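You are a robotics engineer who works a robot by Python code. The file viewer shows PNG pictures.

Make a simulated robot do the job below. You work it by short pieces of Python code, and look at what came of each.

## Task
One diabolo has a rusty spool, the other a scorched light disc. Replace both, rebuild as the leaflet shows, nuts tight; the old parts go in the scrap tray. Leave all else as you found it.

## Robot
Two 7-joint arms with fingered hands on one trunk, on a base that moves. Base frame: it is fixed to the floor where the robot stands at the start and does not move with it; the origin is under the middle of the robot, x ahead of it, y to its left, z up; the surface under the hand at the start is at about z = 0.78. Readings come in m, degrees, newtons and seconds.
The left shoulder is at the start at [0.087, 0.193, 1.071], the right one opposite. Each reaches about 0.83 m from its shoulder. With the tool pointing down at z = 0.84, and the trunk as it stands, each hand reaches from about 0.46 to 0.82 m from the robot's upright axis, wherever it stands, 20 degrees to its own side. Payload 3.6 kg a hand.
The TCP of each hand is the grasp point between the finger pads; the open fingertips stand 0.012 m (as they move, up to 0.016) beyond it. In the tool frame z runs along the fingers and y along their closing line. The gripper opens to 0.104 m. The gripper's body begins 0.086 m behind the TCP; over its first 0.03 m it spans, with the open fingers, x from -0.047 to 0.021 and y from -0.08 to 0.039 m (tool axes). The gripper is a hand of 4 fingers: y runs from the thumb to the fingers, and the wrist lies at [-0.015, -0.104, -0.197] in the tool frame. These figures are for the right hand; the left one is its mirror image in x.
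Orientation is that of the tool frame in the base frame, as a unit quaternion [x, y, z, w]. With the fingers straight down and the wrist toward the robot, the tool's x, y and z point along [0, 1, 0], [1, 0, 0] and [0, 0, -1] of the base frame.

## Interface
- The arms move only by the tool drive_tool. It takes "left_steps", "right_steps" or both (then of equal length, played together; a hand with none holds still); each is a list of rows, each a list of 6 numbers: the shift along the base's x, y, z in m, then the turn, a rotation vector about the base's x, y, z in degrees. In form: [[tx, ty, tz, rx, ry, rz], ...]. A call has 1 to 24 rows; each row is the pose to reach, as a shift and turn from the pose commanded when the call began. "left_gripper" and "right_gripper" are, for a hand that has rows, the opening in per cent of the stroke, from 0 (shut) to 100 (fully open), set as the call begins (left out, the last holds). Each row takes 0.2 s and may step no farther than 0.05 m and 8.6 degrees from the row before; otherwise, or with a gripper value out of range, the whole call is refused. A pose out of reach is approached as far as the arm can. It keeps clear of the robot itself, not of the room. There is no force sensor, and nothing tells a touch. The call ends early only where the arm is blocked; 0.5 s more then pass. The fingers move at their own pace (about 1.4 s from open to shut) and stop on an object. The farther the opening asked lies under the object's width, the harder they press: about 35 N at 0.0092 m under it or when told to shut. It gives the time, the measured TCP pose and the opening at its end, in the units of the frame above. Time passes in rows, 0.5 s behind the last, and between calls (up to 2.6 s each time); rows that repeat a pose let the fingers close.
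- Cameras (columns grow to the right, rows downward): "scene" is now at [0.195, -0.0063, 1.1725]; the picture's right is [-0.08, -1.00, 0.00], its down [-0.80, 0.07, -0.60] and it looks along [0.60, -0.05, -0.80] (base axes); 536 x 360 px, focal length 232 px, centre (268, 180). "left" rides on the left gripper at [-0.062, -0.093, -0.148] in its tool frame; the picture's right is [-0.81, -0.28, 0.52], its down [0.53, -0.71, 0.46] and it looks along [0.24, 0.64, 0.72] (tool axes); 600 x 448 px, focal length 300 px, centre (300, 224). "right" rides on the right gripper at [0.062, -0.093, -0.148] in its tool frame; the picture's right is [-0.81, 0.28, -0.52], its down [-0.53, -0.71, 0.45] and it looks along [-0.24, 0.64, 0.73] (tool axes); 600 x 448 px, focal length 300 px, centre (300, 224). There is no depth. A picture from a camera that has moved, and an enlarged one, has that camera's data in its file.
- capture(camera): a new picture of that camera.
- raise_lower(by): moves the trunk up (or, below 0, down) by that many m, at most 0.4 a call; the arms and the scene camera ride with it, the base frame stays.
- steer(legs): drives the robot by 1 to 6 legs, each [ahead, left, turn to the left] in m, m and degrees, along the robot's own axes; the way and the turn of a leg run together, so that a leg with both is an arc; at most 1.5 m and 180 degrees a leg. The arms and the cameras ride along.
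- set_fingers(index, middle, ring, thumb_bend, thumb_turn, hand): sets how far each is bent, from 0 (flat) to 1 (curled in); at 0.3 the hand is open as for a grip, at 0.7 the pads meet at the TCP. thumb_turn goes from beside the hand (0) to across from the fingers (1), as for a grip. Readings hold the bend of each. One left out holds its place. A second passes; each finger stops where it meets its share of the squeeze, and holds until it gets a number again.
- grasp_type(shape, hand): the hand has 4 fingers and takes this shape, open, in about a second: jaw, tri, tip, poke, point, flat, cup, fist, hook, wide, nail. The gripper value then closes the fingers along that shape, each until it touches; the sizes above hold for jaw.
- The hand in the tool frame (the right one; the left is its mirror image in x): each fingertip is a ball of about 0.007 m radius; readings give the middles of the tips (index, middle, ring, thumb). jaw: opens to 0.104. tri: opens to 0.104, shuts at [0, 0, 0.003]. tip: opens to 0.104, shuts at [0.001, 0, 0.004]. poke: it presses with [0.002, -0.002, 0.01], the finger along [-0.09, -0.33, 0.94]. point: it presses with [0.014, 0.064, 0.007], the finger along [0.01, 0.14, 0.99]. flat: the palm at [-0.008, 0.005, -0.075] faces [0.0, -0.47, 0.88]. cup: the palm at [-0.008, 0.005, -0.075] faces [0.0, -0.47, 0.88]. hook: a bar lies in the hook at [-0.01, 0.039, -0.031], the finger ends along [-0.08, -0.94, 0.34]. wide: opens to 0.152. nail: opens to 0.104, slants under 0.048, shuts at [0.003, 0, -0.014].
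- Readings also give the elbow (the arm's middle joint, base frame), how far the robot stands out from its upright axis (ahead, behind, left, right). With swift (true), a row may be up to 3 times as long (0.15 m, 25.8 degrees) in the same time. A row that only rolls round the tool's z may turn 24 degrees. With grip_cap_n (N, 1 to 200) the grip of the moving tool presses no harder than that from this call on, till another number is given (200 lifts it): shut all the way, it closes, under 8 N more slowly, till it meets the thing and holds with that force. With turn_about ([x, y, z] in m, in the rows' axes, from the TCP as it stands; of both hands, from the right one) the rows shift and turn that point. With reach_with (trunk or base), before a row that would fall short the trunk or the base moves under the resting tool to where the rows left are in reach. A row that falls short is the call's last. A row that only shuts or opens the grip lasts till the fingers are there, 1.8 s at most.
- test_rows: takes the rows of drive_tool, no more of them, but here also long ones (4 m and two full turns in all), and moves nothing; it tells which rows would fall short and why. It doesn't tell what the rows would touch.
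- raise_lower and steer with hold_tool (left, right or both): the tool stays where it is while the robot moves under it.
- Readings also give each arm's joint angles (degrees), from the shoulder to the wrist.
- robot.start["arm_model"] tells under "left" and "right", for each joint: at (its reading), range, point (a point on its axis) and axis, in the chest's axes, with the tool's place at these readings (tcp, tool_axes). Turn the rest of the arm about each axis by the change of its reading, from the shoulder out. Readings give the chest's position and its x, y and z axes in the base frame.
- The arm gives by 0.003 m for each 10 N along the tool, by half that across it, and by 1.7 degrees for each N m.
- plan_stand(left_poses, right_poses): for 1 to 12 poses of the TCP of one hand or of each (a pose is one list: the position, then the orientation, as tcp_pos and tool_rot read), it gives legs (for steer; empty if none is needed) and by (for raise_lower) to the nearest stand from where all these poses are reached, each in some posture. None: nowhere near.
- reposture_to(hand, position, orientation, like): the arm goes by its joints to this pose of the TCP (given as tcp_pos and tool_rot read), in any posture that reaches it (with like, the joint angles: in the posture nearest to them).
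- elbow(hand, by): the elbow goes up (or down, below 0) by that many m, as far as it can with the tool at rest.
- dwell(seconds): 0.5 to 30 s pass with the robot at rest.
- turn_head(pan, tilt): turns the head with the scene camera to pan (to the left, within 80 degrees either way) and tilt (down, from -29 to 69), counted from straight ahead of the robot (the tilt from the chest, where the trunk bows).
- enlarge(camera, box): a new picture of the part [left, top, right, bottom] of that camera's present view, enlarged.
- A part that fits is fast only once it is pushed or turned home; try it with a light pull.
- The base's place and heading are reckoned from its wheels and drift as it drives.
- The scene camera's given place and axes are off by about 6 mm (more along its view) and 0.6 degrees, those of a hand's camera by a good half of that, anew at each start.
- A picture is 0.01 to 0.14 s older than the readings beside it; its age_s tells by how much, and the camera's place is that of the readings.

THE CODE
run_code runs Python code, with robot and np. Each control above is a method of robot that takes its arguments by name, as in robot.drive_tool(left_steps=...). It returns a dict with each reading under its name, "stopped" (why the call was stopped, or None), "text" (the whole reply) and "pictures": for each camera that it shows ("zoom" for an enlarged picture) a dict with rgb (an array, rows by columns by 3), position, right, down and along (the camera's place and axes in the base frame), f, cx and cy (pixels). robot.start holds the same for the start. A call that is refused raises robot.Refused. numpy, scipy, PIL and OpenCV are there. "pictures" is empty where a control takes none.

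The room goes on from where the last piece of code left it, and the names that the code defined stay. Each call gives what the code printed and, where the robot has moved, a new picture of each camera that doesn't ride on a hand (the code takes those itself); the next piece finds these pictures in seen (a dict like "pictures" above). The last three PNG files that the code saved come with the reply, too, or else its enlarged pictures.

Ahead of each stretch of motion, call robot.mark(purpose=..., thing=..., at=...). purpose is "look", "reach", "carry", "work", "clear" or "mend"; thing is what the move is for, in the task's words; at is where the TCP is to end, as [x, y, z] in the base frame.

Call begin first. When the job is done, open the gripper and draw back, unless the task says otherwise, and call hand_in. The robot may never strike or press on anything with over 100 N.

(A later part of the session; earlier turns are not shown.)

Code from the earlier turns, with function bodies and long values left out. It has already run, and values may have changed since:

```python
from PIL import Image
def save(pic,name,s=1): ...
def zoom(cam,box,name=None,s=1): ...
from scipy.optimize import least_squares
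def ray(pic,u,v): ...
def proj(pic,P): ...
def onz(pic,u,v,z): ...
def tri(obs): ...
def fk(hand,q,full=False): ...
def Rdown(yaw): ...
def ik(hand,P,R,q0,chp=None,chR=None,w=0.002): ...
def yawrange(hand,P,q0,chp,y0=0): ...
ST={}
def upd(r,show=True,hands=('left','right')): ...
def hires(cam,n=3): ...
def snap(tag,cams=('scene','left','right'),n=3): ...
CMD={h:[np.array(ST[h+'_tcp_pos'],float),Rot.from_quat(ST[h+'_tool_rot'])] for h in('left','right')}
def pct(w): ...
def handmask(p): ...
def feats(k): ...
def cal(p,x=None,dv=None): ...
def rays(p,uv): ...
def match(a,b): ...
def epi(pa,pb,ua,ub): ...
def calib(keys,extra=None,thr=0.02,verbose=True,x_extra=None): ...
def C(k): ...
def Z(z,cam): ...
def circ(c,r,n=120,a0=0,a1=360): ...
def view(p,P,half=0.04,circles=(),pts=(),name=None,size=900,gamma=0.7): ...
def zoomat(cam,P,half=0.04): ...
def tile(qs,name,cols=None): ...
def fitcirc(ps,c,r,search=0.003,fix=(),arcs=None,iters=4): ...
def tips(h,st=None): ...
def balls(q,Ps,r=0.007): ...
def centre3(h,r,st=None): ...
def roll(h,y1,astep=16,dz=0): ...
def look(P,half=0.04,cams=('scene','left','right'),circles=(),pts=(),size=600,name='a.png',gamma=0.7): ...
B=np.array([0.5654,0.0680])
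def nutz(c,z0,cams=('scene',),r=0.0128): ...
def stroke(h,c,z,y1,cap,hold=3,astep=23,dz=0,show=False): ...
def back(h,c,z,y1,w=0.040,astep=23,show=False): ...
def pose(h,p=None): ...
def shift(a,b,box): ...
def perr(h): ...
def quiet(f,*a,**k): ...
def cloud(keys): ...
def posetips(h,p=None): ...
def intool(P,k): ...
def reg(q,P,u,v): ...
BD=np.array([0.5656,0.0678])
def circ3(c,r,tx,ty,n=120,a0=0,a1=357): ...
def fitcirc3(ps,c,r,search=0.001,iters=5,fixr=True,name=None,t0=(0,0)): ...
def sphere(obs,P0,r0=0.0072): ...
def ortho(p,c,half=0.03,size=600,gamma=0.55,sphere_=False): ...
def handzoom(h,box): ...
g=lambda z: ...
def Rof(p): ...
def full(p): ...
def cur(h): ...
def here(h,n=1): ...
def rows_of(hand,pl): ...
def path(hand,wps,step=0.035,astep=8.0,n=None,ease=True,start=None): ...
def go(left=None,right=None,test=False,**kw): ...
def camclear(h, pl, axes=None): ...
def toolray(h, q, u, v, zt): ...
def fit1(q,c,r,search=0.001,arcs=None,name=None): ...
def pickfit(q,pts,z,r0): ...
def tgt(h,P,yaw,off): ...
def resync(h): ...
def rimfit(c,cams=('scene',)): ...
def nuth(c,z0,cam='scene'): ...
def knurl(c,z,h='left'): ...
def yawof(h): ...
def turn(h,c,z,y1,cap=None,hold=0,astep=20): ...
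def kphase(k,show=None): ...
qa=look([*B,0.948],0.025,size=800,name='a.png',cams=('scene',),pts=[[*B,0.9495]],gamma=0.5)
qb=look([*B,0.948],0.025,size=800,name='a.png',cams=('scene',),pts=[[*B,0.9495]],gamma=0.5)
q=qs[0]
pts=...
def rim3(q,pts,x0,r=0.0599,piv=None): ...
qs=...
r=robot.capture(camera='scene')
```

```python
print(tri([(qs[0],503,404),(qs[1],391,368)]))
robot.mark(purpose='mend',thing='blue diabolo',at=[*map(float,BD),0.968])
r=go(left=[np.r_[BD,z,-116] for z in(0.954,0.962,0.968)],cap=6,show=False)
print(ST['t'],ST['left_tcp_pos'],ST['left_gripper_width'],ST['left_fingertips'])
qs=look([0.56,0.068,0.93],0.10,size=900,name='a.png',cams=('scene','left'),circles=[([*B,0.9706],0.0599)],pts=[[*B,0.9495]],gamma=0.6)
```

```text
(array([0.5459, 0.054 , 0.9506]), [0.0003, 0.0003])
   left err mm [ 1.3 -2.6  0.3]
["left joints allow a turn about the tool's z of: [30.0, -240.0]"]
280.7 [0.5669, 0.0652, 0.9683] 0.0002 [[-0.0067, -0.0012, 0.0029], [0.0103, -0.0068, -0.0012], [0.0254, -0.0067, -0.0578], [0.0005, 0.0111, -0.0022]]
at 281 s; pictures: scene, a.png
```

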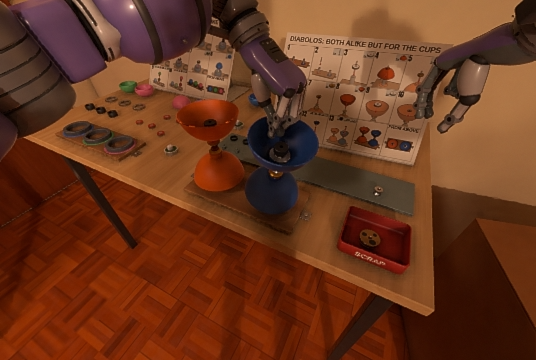

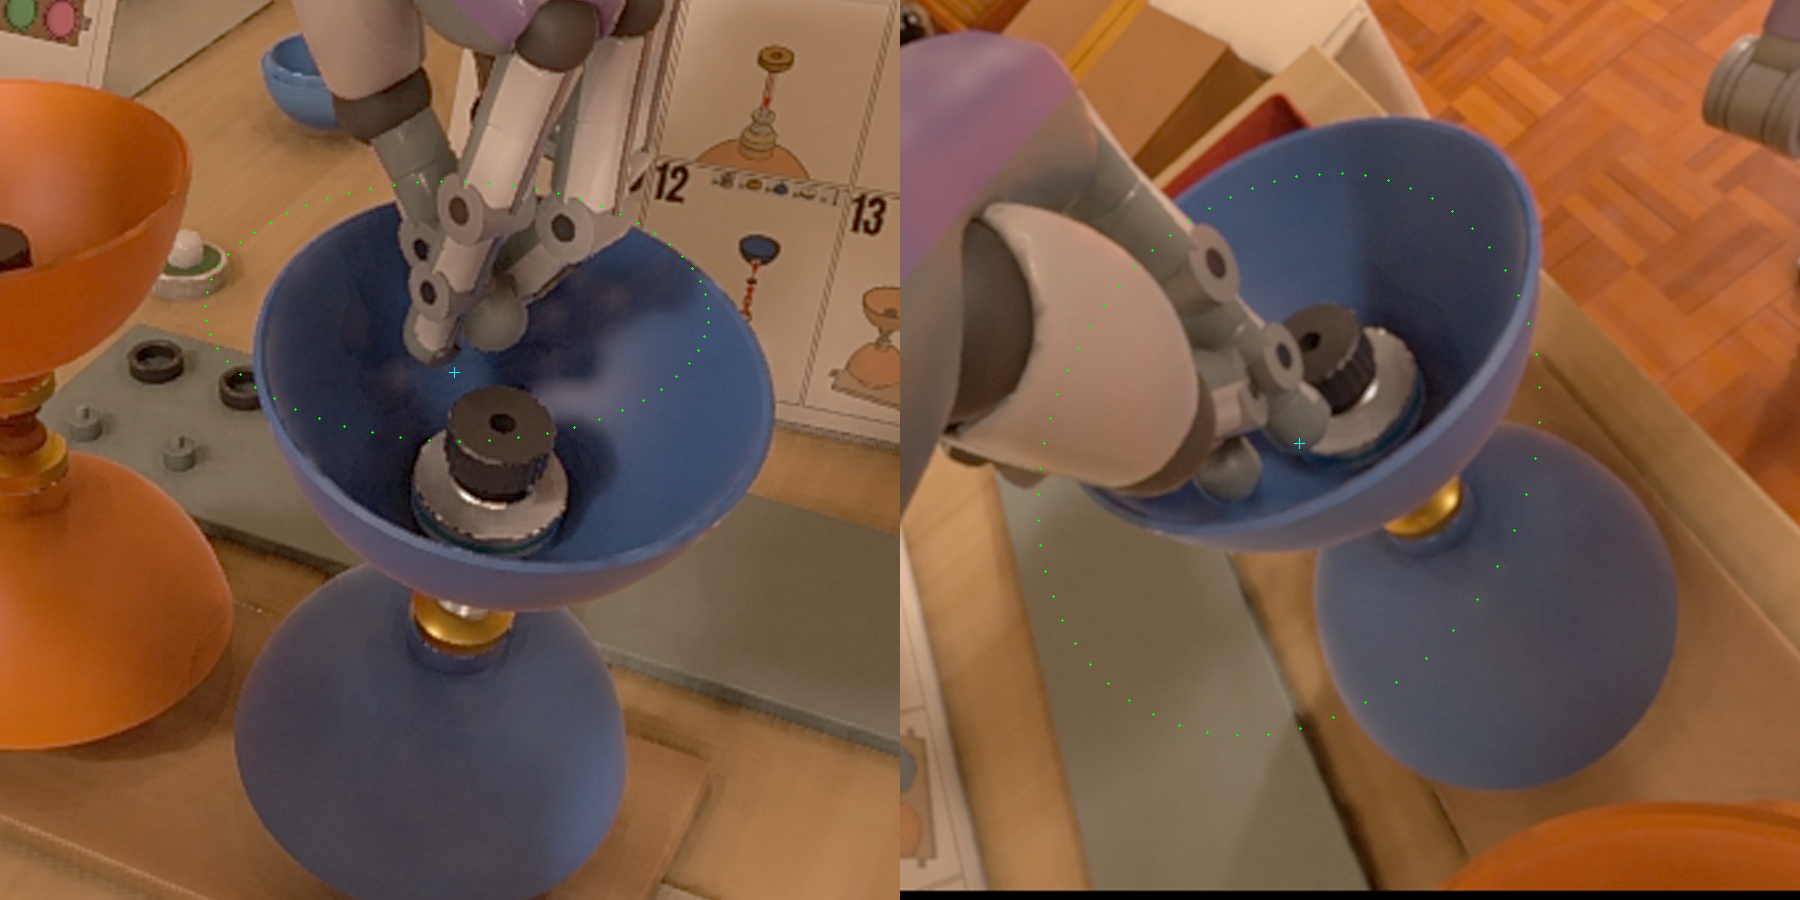

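```python
Pn,e=tri([(qs[0],503,423),(qs[1],411,341)]);print(Pn,e)
def rimfit3(obs,x0,r=0.0599):
    def f(x):
        n=np.r_[x[3],x[4],1];n/=np.linalg.norm(n);out=[]
        for q,pts in obs:
          for u,v in pts:
            o,d=ray(q,u,v);P=o+d*((x[:3]-o)@n)/(d@n);out.append((np.linalg.norm(P-x[:3])-r)*1e3)
        return np.array(out)
    s=least_squares(f,x0,x_scale=[.001]*3+[.01]*2,loss='soft_l1');return s.x,abs(s.fun).max()
o0=[(254,350),(268,290),(310,240),(380,205),(660,243),(730,305),(768,370),(768,440),(720,512),(640,558),(550,571),(450,557),(360,513),(285,440)]
o1=[(u-900,v) for u,v in [(1200,185),(1280,140),(1380,117),(1460,128),(1520,180),(1535,250),(1510,340),(1450,430),(1370,495),(1280,530),(1200,535),(1130,518)]]
x,e=rimfit3([(qs[0],o0),(qs[1],o1)],np.r_[0.54,0.05,0.968,-0.2,-0.15]);print(x,e,np.degrees(np.arctan(np.hypot(x[3],x[4]))))
n=np.r_[x[3:5],1];n/=np.linalg.norm(n)
for L in (0.0211,0.08,0.11,0.12,0.13,0.16): print(L,x[:3]-n*L)
qs2=look([0.56,0.068,0.93],0.10,size=900,name='a.png',cams=('scene','left'),gamma=0.6)
print(shift(qs[0],qs2[0],(250,200,780,620)))
print(posetips('left'))
q3=look([0.56,0.06,0.975],0.07,size=900,name='b.png',cams=('scene','right'),gamma=0.6)
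```

```text
[0.5448 0.0533 0.9501] [0.0001, 0.0001]
[ 0.5415  0.0506  0.9688 -0.1904 -0.15  ] 1.0952129845328284 13.623663353967034
0.0211 [0.5454 0.0537 0.9483]
0.08 [0.5563 0.0623 0.891 ]
0.11 [0.5618 0.0666 0.8619]
0.12 [0.5637 0.0681 0.8522]
0.13 [0.5655 0.0695 0.8425]
0.16 [0.5711 0.0739 0.8133]
[-0.07  0.09]
[[0.5607 0.0721 0.9657]
 [0.5784 0.0697 0.9698]
 [0.5921 0.0632 1.0264]
 [0.5618 0.0579 0.9709]]
at 286 s; pictures: a.png, b.png
```

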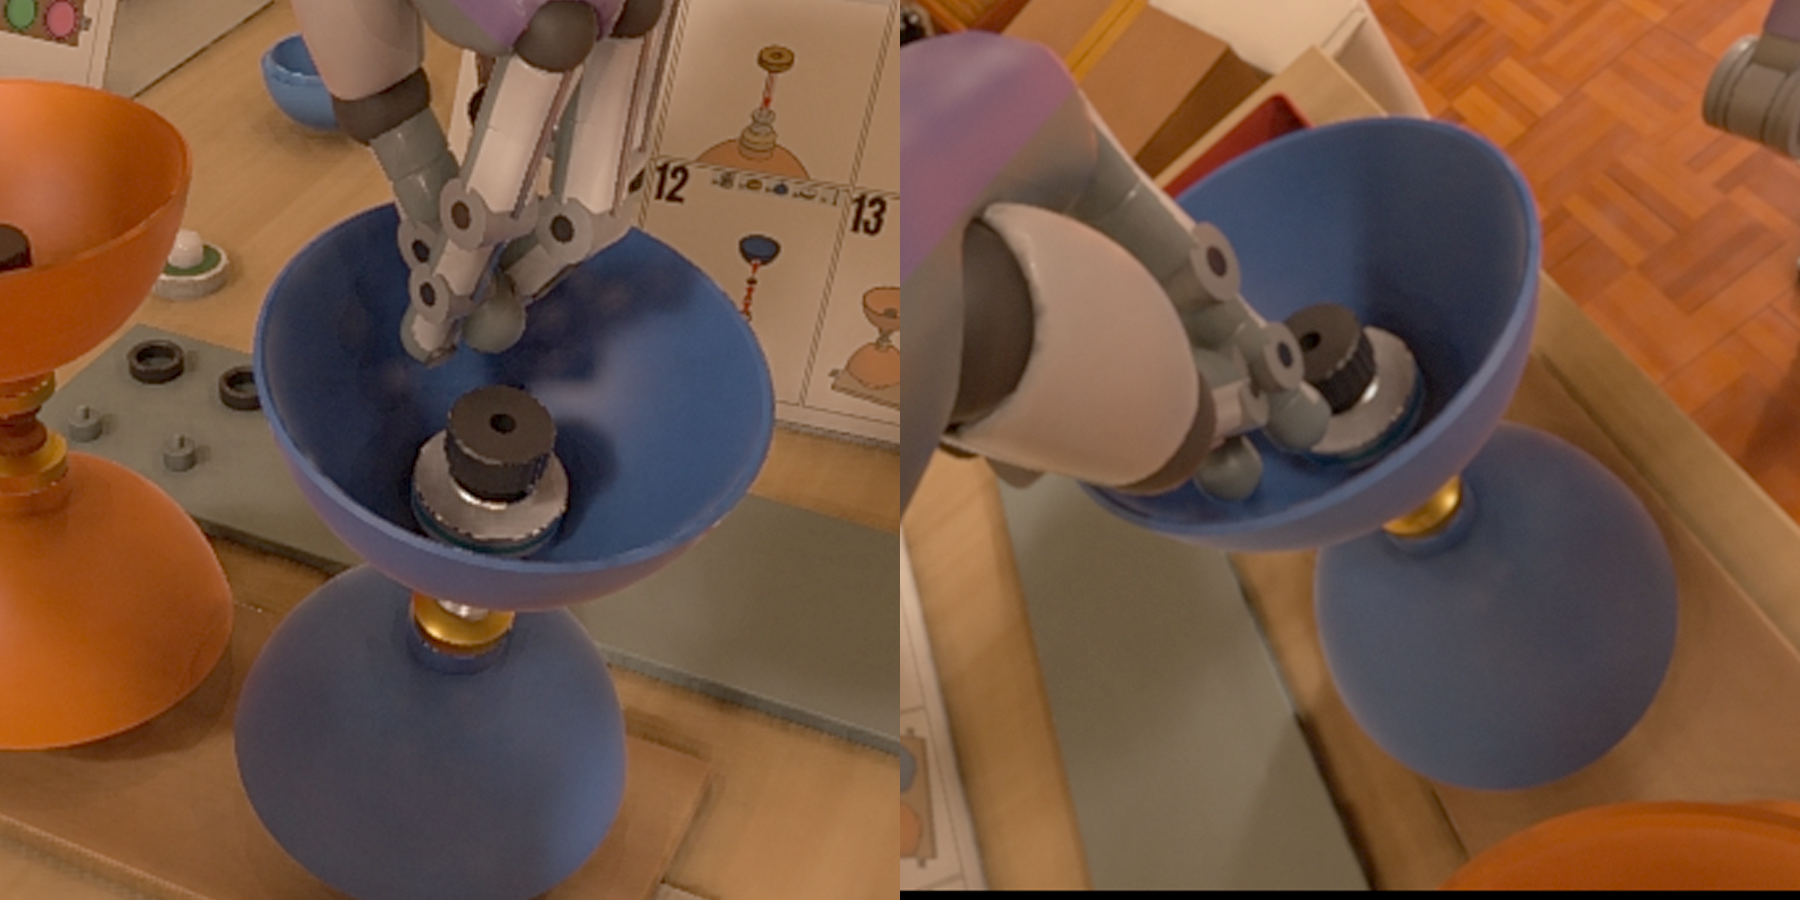

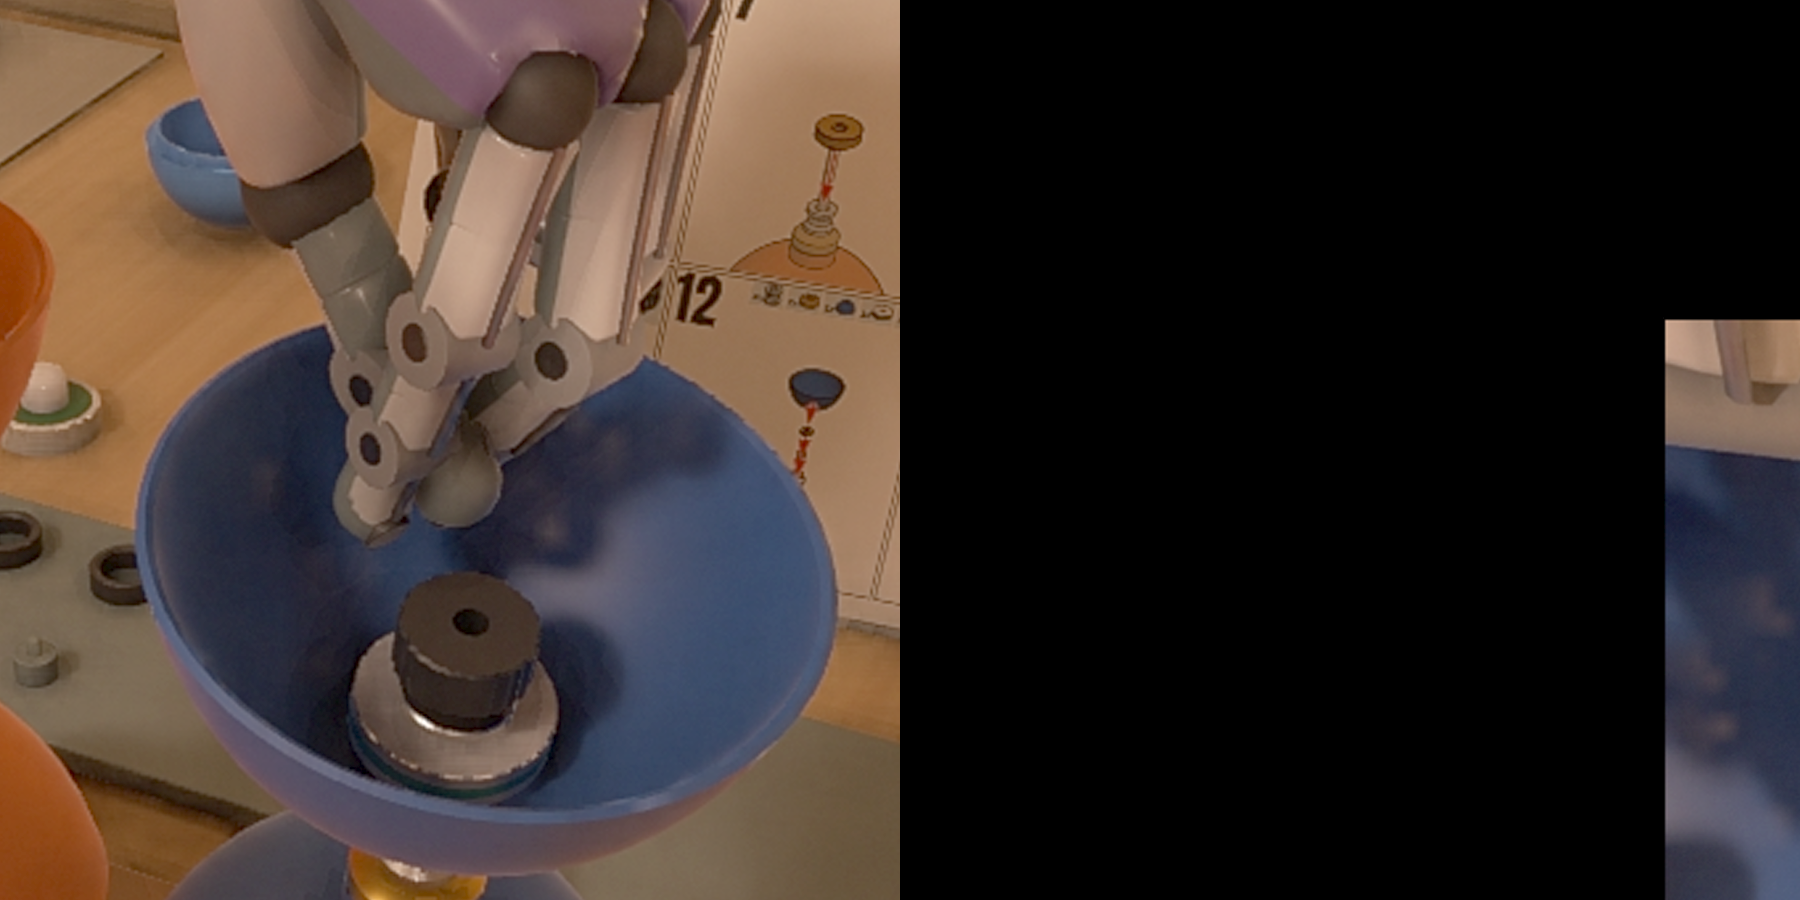

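```python
def tilt_for(yaw,n):
    zt=Rdown(yaw).T@(-np.array(n)) # wanted tool z in the untilted tool frame
    ty=np.degrees(np.arcsin(zt[0]));tx=np.degrees(np.arctan2(-zt[1],zt[2]));return tx,ty
nB=n.copy();tx,ty=tilt_for(-112,nB);print(tx,ty,Rof(np.r_[0,0,0,-112,tx,ty])[:,2],nB)
Pa=Pn+nB*0.021;Pg=Pn-nB*0.0015
pl=[np.r_[0.563,0.066,0.972,-115,tx*.15,ty*.15],np.r_[0.553,0.059,0.973,-114,tx*.5,ty*.5],np.r_[0.544,0.0525,0.972,-113,tx*.85,ty*.85],np.r_[Pa,-112,tx,ty],np.r_[Pn+nB*0.018,-112,tx,ty]]
t=go(left=pl+[np.r_[Pg,-112,tx,ty]],test=True)
if 'every row' in t['text']:
    robot.mark(purpose='mend',thing='blue diabolo',at=[float(v) for v in Pg])
    r=go(left=pl,lg=pct(0.040),show=False)
    print(ST['t'],ST['left_tcp_pos'],CMD['left'][0],ST['left_gripper_width'],ST['left_fingertips'])
    qs=look(Pn,0.06,size=900,name='a.png',cams=('scene','left'),pts=[Pn,Pn+nB*0.011],gamma=0.6)
```

```text
11.880976897964523 6.715310316539783 [ 0.185   0.1458 -0.9719] [-0.185  -0.1458  0.9719]
every row is in reach
left fingertips at the last pose, as now bent (base frame): [[0.54, 0.058, 0.947], [0.557, 0.054, 0.953], [0.559, 0.039, 1.011], [0.541, 0.042, 0.95]]
   left err mm [ 0.3 -1.8  1.2]
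["left joints allow a turn about the tool's z of: [110.0, -240.0]"]
289.4 [0.5417, 0.0488, 0.9688] [0.5414 0.0506 0.9676] 0.0168 [[-0.0063, -0.0033, -0.0059], [0.0099, -0.0015, -0.008], [0.0244, -0.0078, -0.0552], [-0.0001, 0.0071, -0.0069]]
at 290 s; pictures: scene, a.png
```

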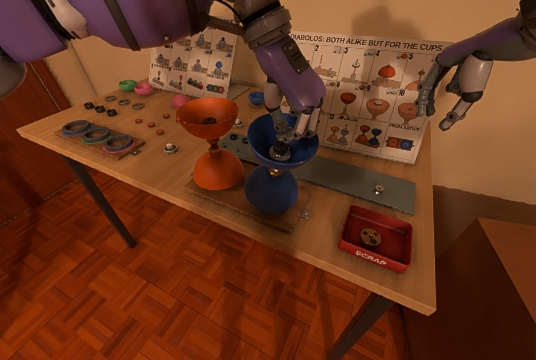

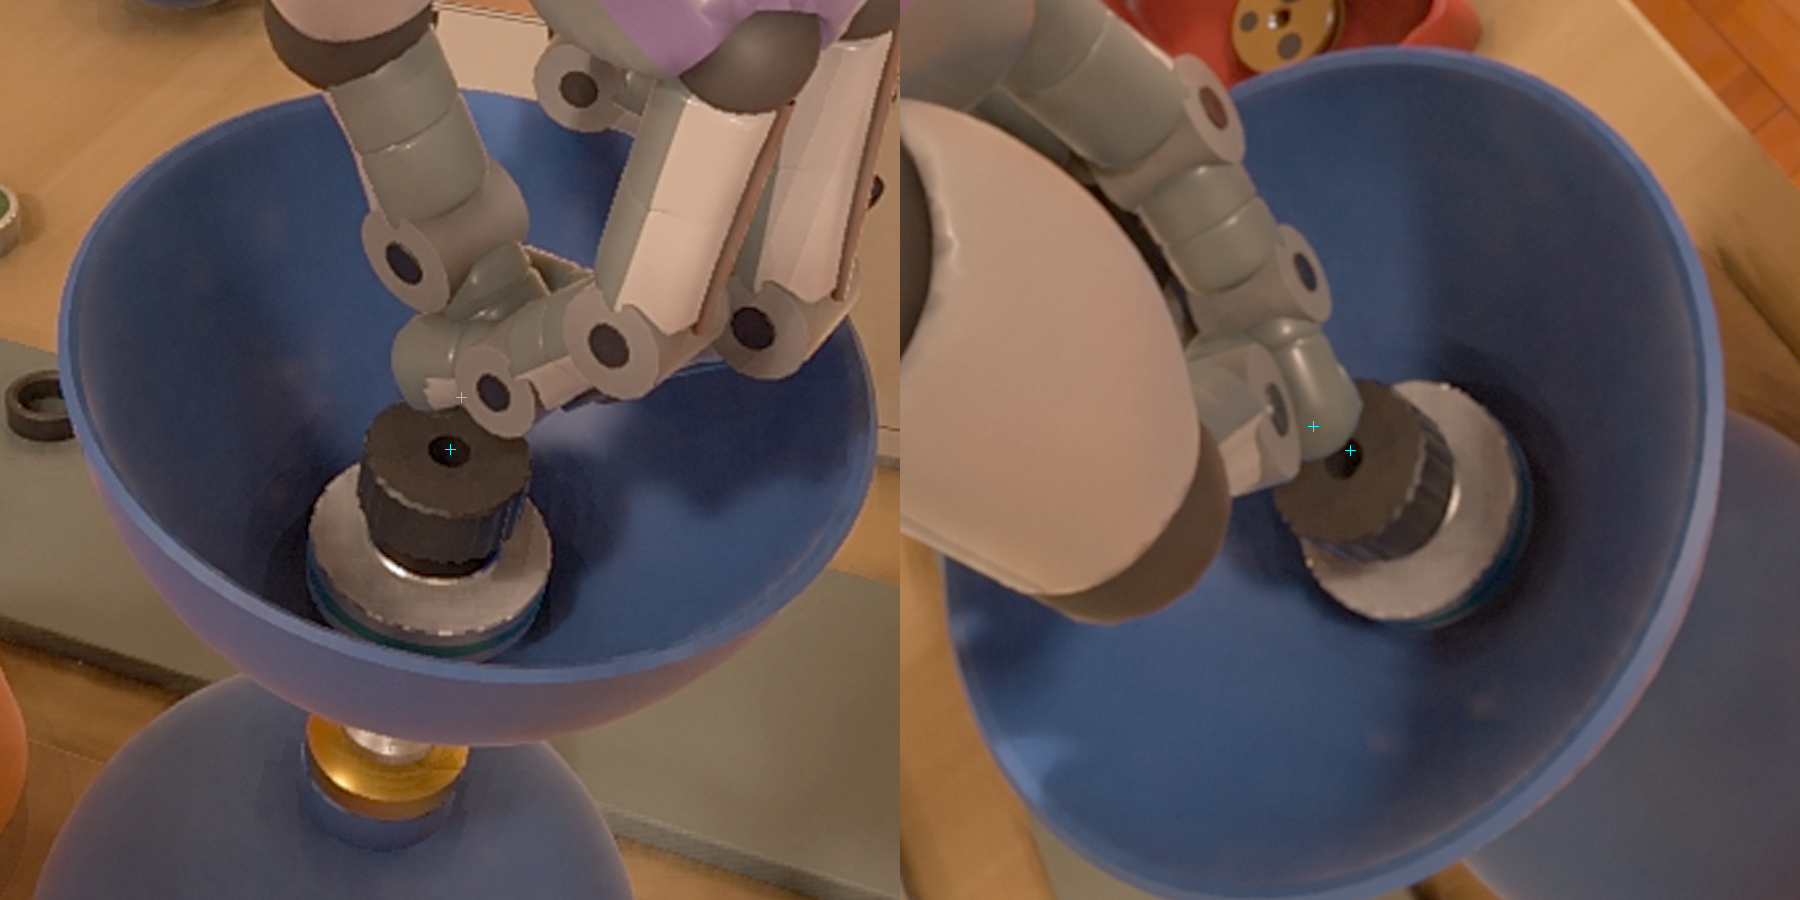

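```python
robot.mark(purpose='mend',thing='caught fingers of the left hand',at=[float(v) for v in Pn+nB*0.06])
pl=[np.r_[Pn+nB*d,-112,tx,ty] for d in (0.03,0.048,0.06)]
r=go(left=pl,show=False)
print(ST['t'],ST['left_gripper_width'],ST['left_fingertips'],ST['left_bend'])
qs=look(Pn+nB*0.06,0.06,size=900,name='a.png',cams=('scene','left'),gamma=0.6)
```

```text
["left joints allow a turn about the tool's z of: [100.0, -240.0]"]
291.1 0.0169 [[-0.0063, -0.0033, -0.0059], [0.0099, -0.0015, -0.008], [0.0244, -0.0078, -0.0552], [-0.0002, 0.0067, -0.006]] [0.75, 0.75, 0.95, 0.8, 1.0]
at 292 s; pictures: scene, a.png
```

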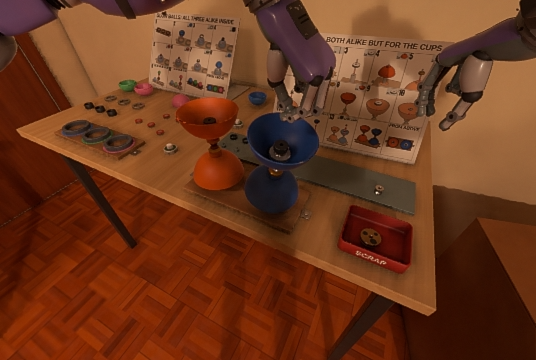

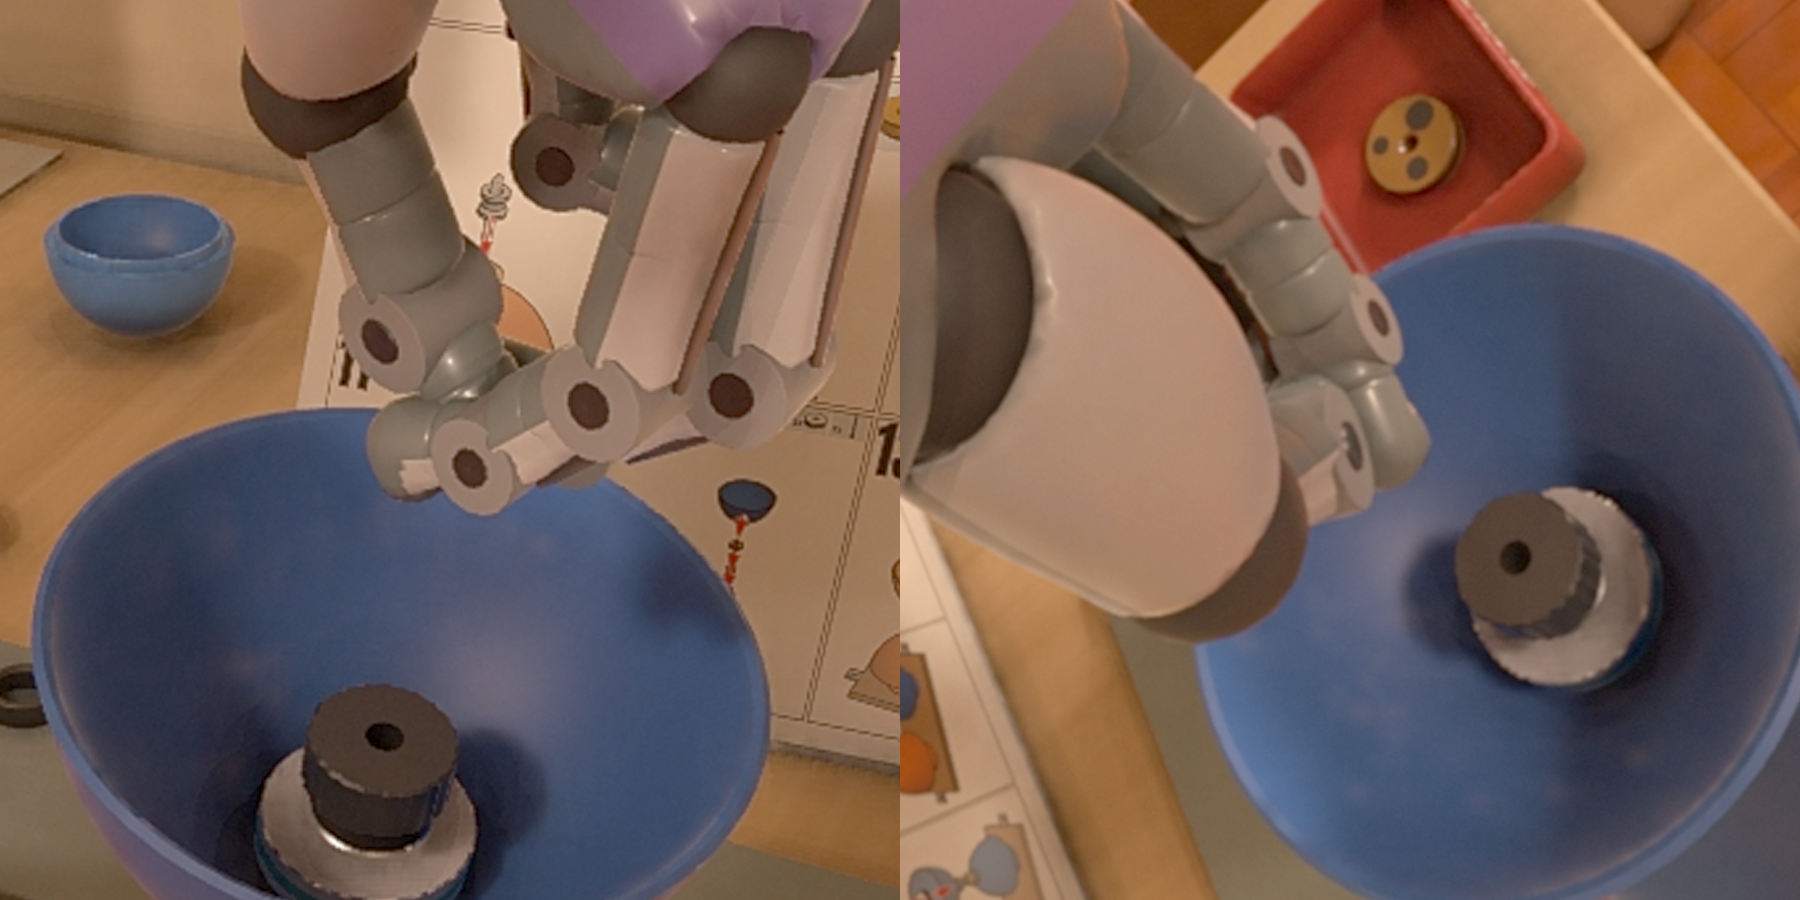

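```python
r=upd(robot.set_fingers(index=0.42,middle=0.42,hand='left'),show=False)
print(ST['t'],ST['left_gripper_width'],ST['left_fingertips'],ST['left_bend'])
qs=look(Pn+nB*0.06,0.06,size=900,name='a.png',cams=('scene','left'),gamma=0.6)
```

```text
294.9 0.0 [[-0.0048, -0.0067, -0.0055], [0.0102, -0.0061, -0.0093], [0.0244, -0.0078, -0.0552], [0.0009, 0.0027, -0.0058]] [0.76, 0.77, 0.95, 0.82, 1.0]
at 295 s; pictures: scene, a.png
```

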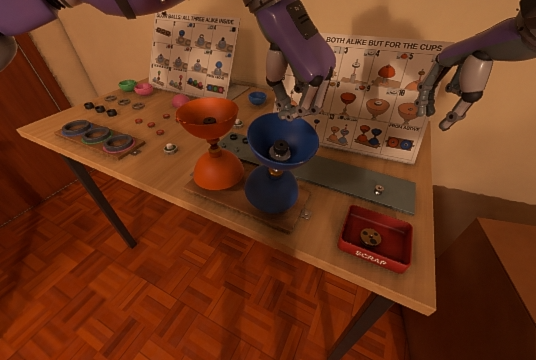

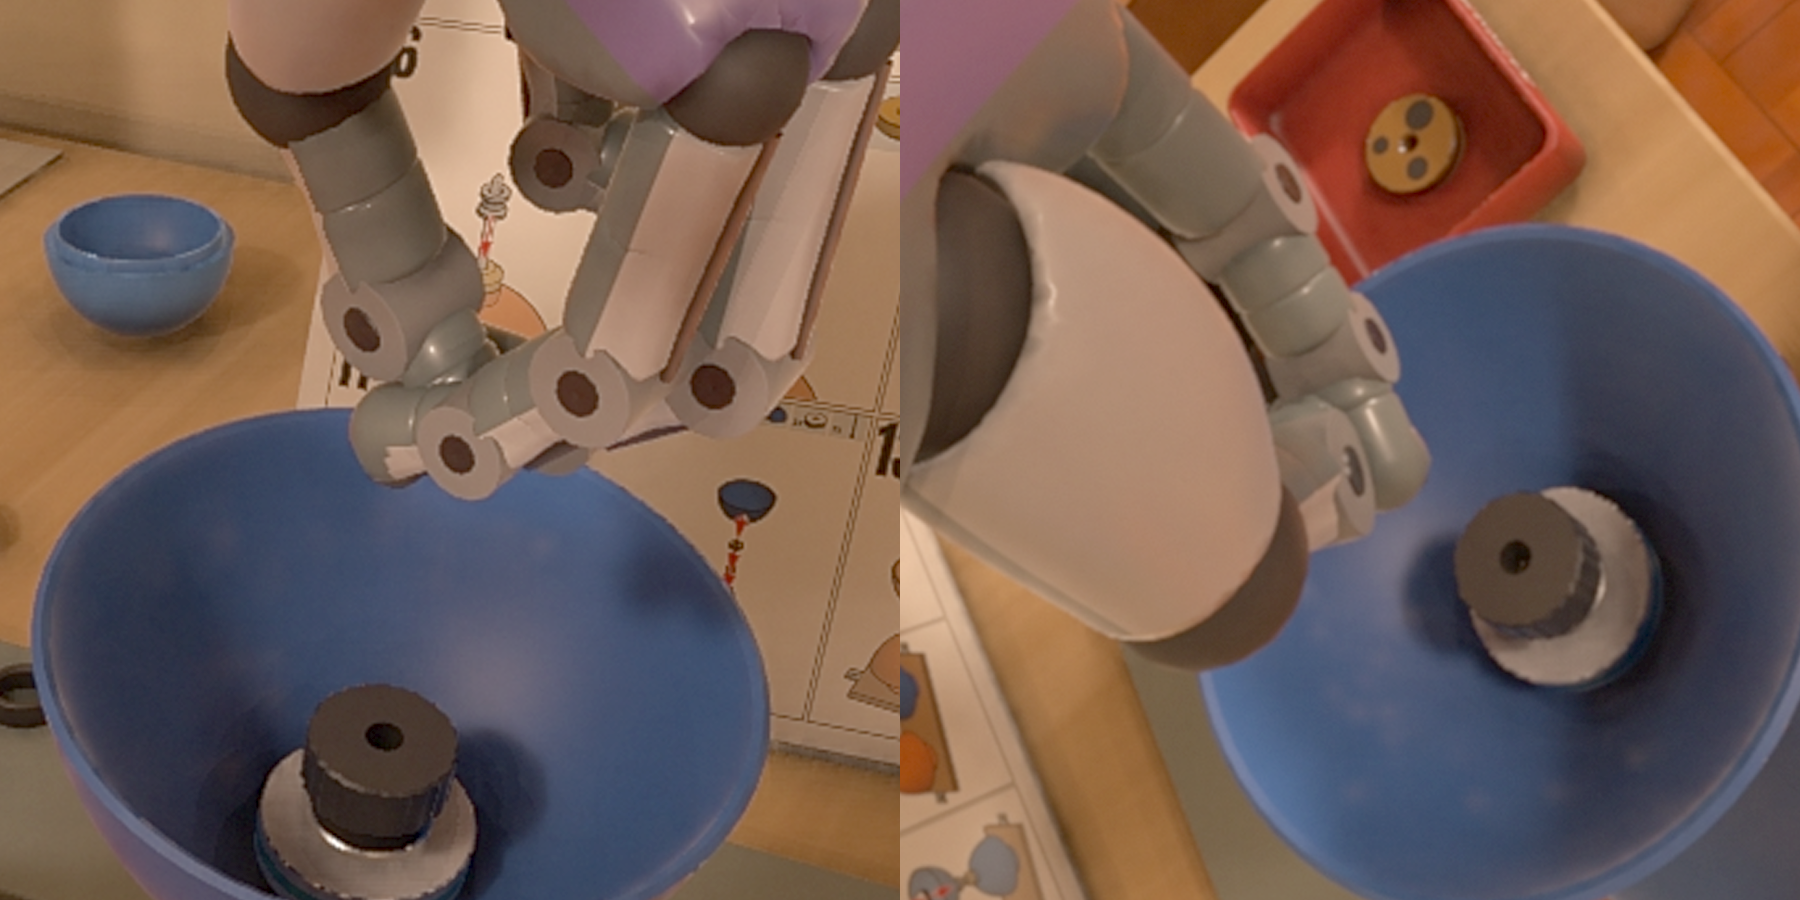

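```python
r=go(left=[cur('left')]*2,lg=70,cap=200,show=False)
print(ST['t'],ST['left_gripper_width'],ST['left_fingertips'],ST['left_bend'],ST['left_shape'])
qs=look(Pn+nB*0.06,0.06,size=900,name='a.png',cams=('scene','left'),gamma=0.6)
```

```text
["left joints allow a turn about the tool's z of: [100.0, -240.0]"]
300.2 0.0188 [[-0.0051, -0.0034, -0.0058], [0.0095, 0.0004, -0.0091], [0.0244, -0.0078, -0.0552], [0.0005, 0.0076, -0.0067]] [0.75, 0.75, 0.95, 0.81, 1.0] tri
at 301 s; pictures: scene, a.png
```

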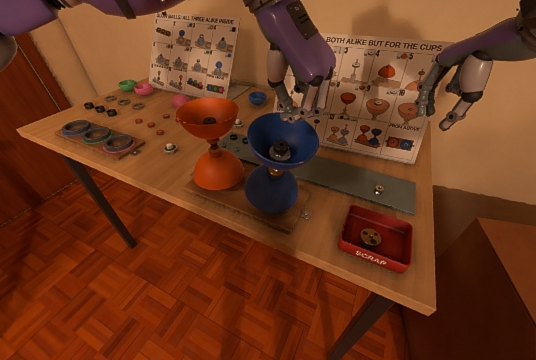

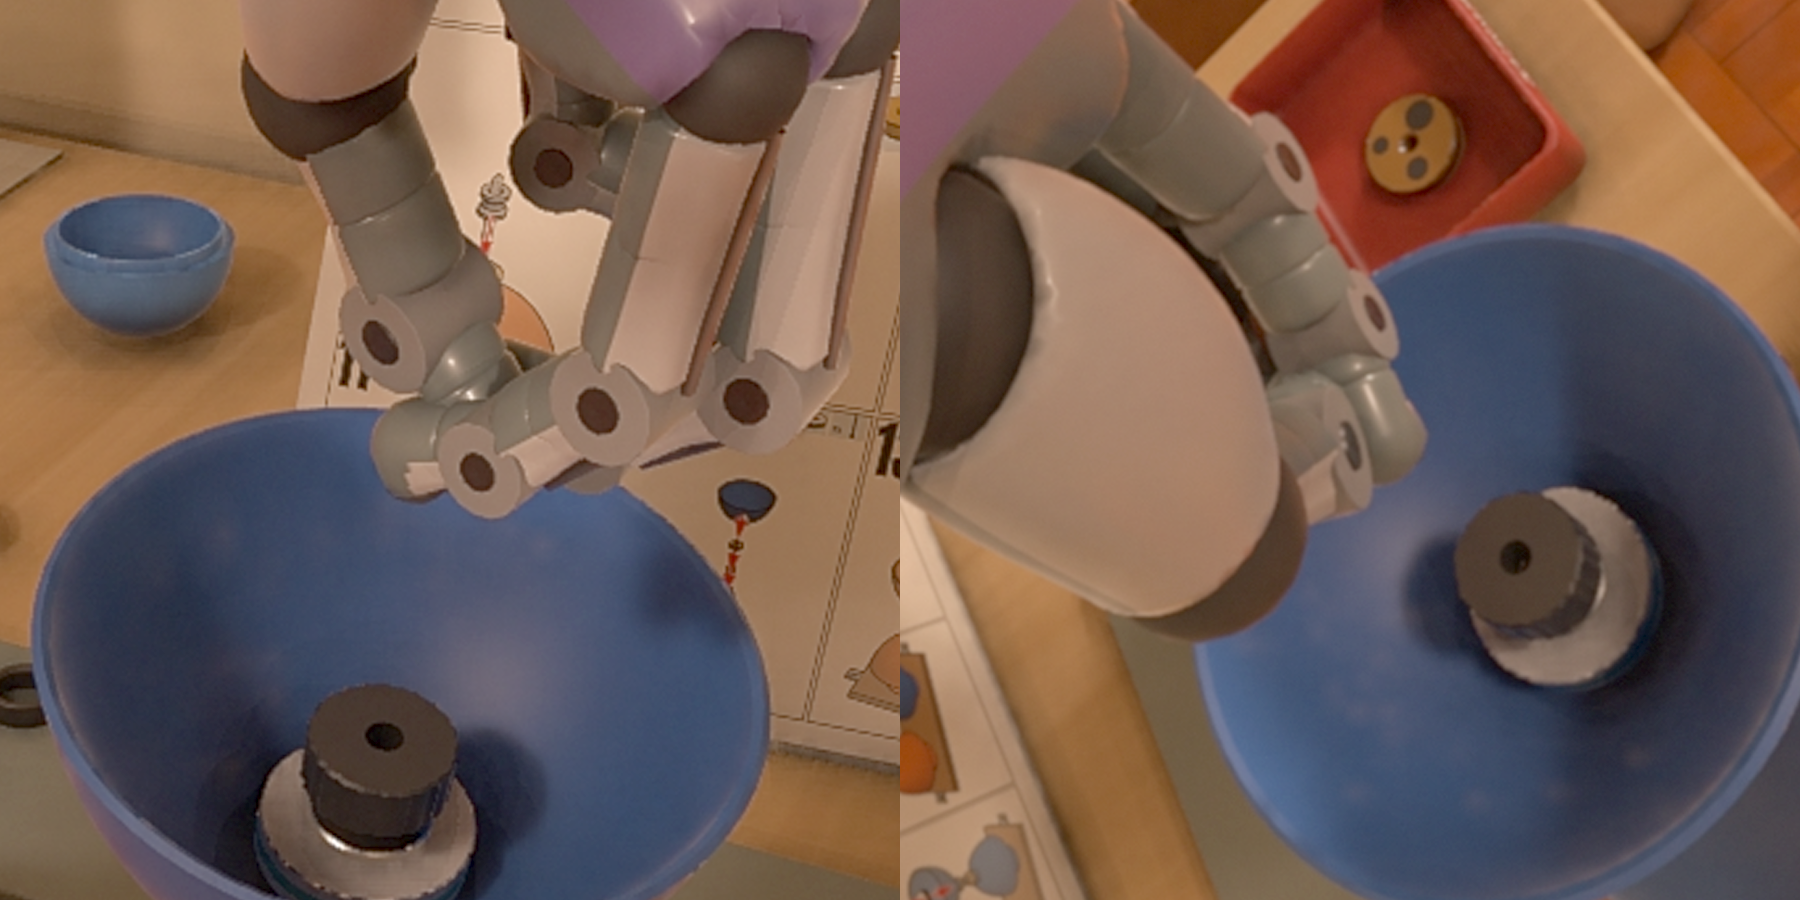

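```python
Pt=posetips('left');print(Pt)
qs=look(Pt[[0,1,3]].mean(0),0.028,size=900,name='a.png',cams=('scene','left'),gamma=0.5,pts=list(Pt))
print(robot.start['text'][-3000:])
```

```text
[[0.5288 0.0494 1.0145]
 [0.5401 0.0397 1.0185]
 [0.5485 0.0347 1.0667]
 [0.5297 0.037  1.0138]]
t: 0.0
left_tcp_pos: [0.4061, 0.3025, 1.1322]
left_tool_rot: [0.707, 0.707, 0.001, 0.0]
left_gripper_width: 0.1035
left_shape: jaw
left_bend: [0.3, 0.3, 0.3, 0.3, 0.97]
left_fingertips: [[-0.006, 0.0579, 0.0039], [0.0105, 0.0586, 0.0038], [0.0281, 0.0599, 0.0002], [-0.0002, -0.0588, 0.0024]]
left_joint angles: [130.9, 69.3, -38.1, 118.0, 91.5, -115.2, 44.2]
left_elbow: [0.2103, 0.4772, 1.1073]
right_tcp_pos: [0.5648, -0.1132, 1.1116]
right_tool_rot: [0.707, 0.707, 0.001, 0.0]
right_gripper_width: 0.1038
right_shape: jaw
right_bend: [0.3, 0.3, 0.3, 0.3, 0.97]
right_fingertips: [[0.0056, 0.0581, 0.0036], [-0.0115, 0.0593, 0.0045], [-0.0274, 0.0596, 0.0005], [0.0002, -0.0592, 0.0022]]
right_joint angles: [134.1, 31.5, -57.4, 95.2, -112.5, 108.2, -126.6]
right_elbow: [0.362, -0.3319, 1.1334]
trunk travel left (down, up): [-0.3, 0.236]
robot x, y, heading: [0.0019, -0.0027, 0.2]
stands out: [0.641, 0.284, 0.553, 0.412]
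chest position: [0.0706, -0.0001, 1.0811]
chest axes: [[0.8266, 0.0, -0.5628], [0.0, 1.0, 0.0], [0.5628, 0.0, 0.8266]]
head pan, tilt: [-4.7, 53.3]
at 303 s; pictures: a.png
```

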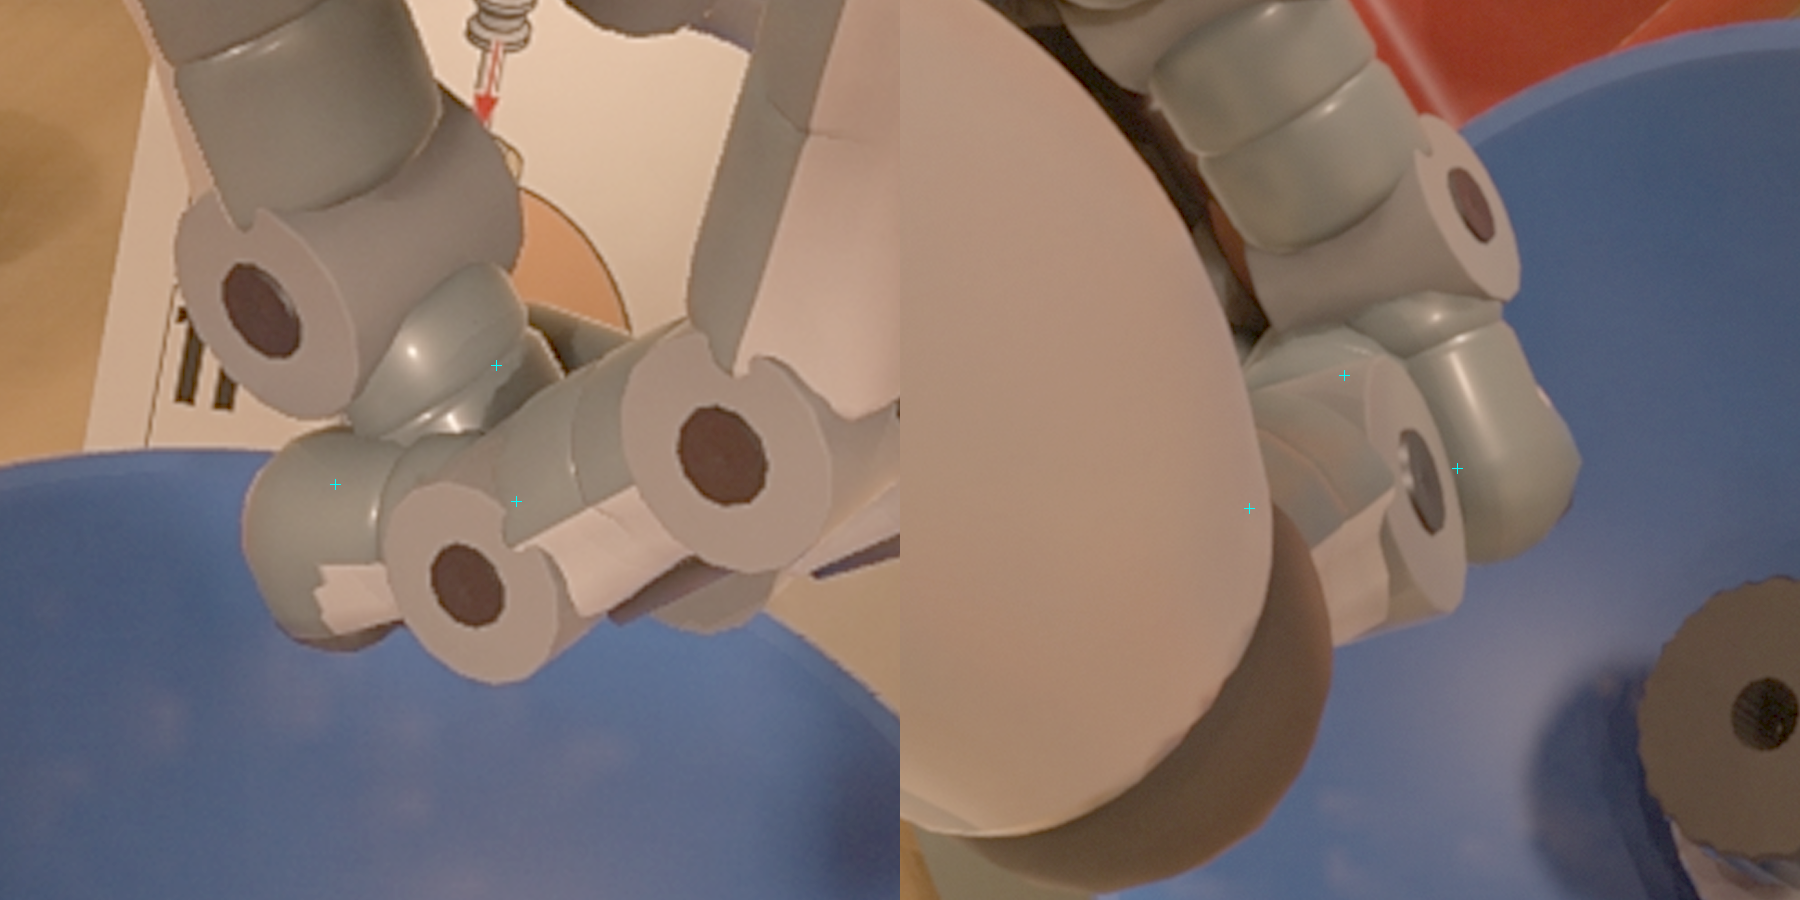

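```python
r=upd(robot.set_fingers(thumb_bend=1.0,hand='left'),show=False)
print(ST['t'],ST['left_gripper_width'],ST['left_fingertips'],ST['left_bend'])
Pt=posetips('left')
qs=look(Pt[[0,1,3]].mean(0),0.04,size=900,name='a.png',cams=('scene','left'),gamma=0.5,pts=list(Pt))
```

```text
306.5 0.0172 [[-0.0092, 0.0416, 0.0037], [0.0087, 0.0355, 0.0032], [0.0244, -0.0078, -0.0552], [-0.0113, 0.0337, -0.0267]] [0.43, 0.48, 0.95, 0.94, 1.0]
at 306 s; pictures: scene, a.png
```

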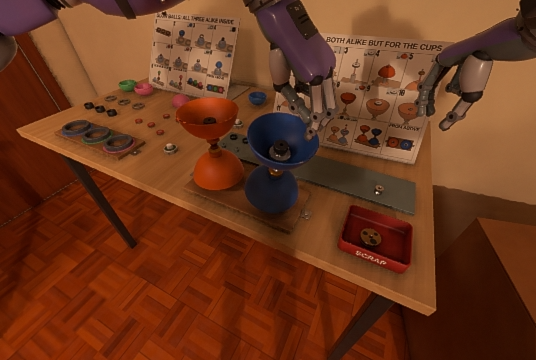

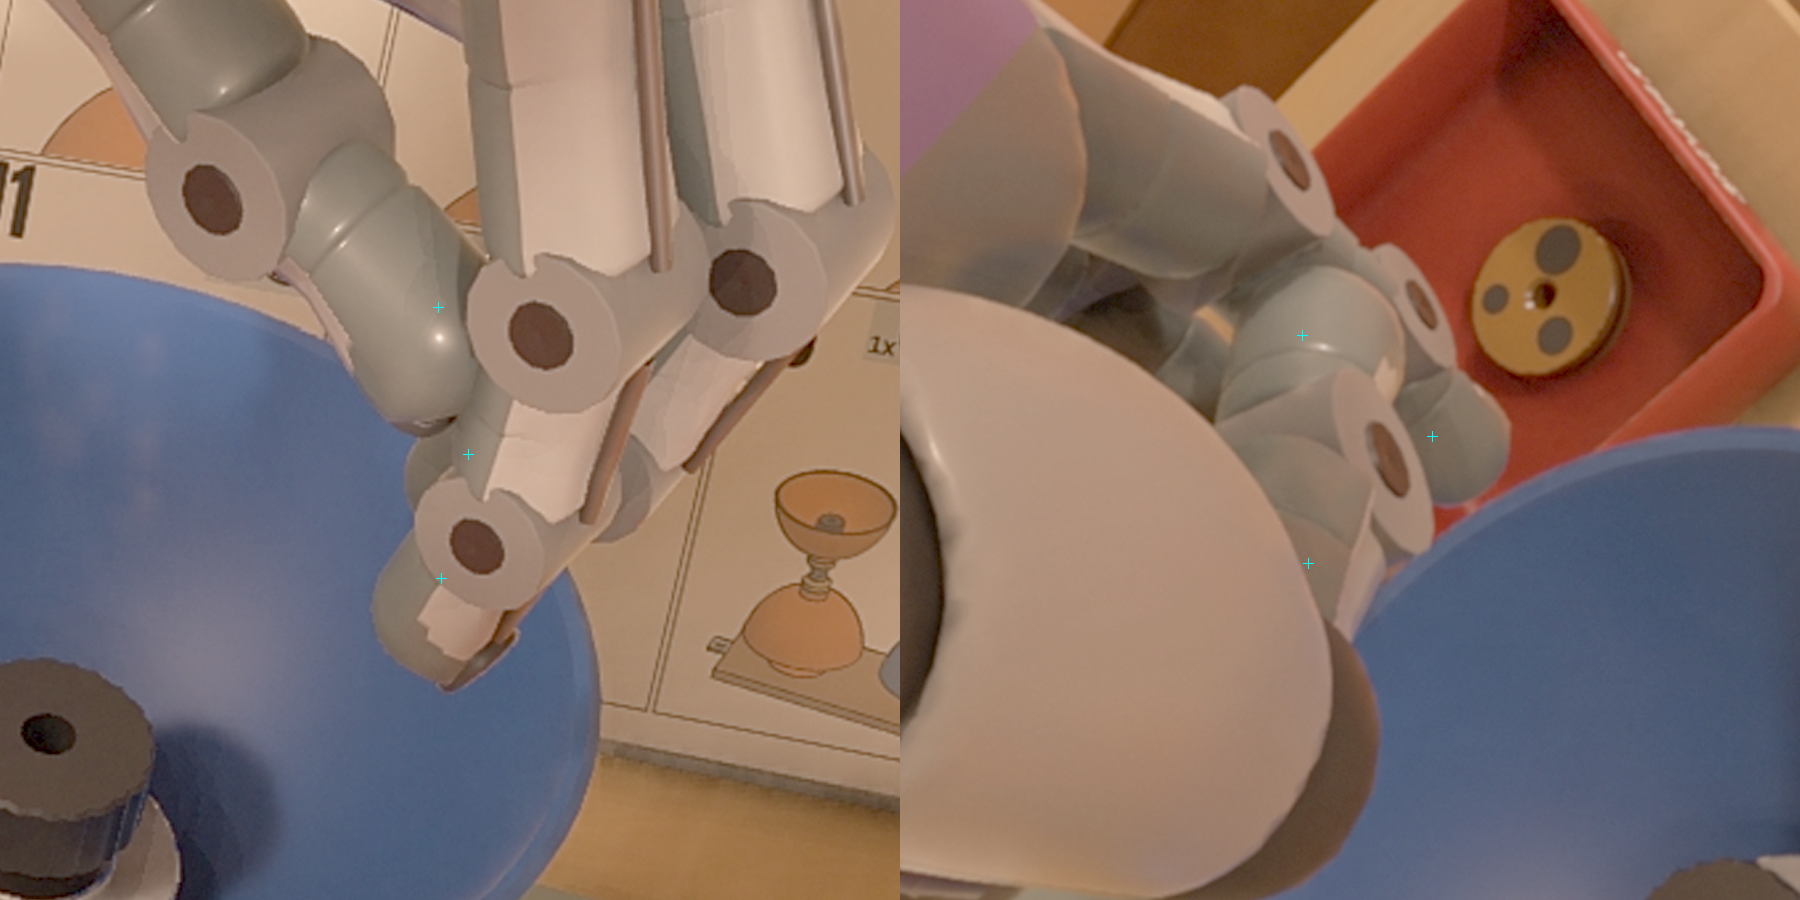

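```python
r=go(left=[cur('left')]*2,lg=68,cap=8,show=False)
print(ST['t'],ST['left_gripper_width'],ST['left_fingertips'],ST['left_bend'],ST['left_shape'])
qs=look(Pn+nB*0.03,0.07,size=900,name='a.png',cams=('scene','left'),gamma=0.6,pts=[Pn])
```

```text
["left joints allow a turn about the tool's z of: [100.0, -240.0]"]
307.6 0.0703 [[-0.009, 0.0416, 0.0044], [0.0087, 0.043, 0.0042], [0.0244, -0.0078, -0.0552], [-0.0002, -0.0433, 0.0025]] [0.43, 0.43, 0.95, 0.43, 0.99] tri
at 308 s; pictures: scene, a.png
```

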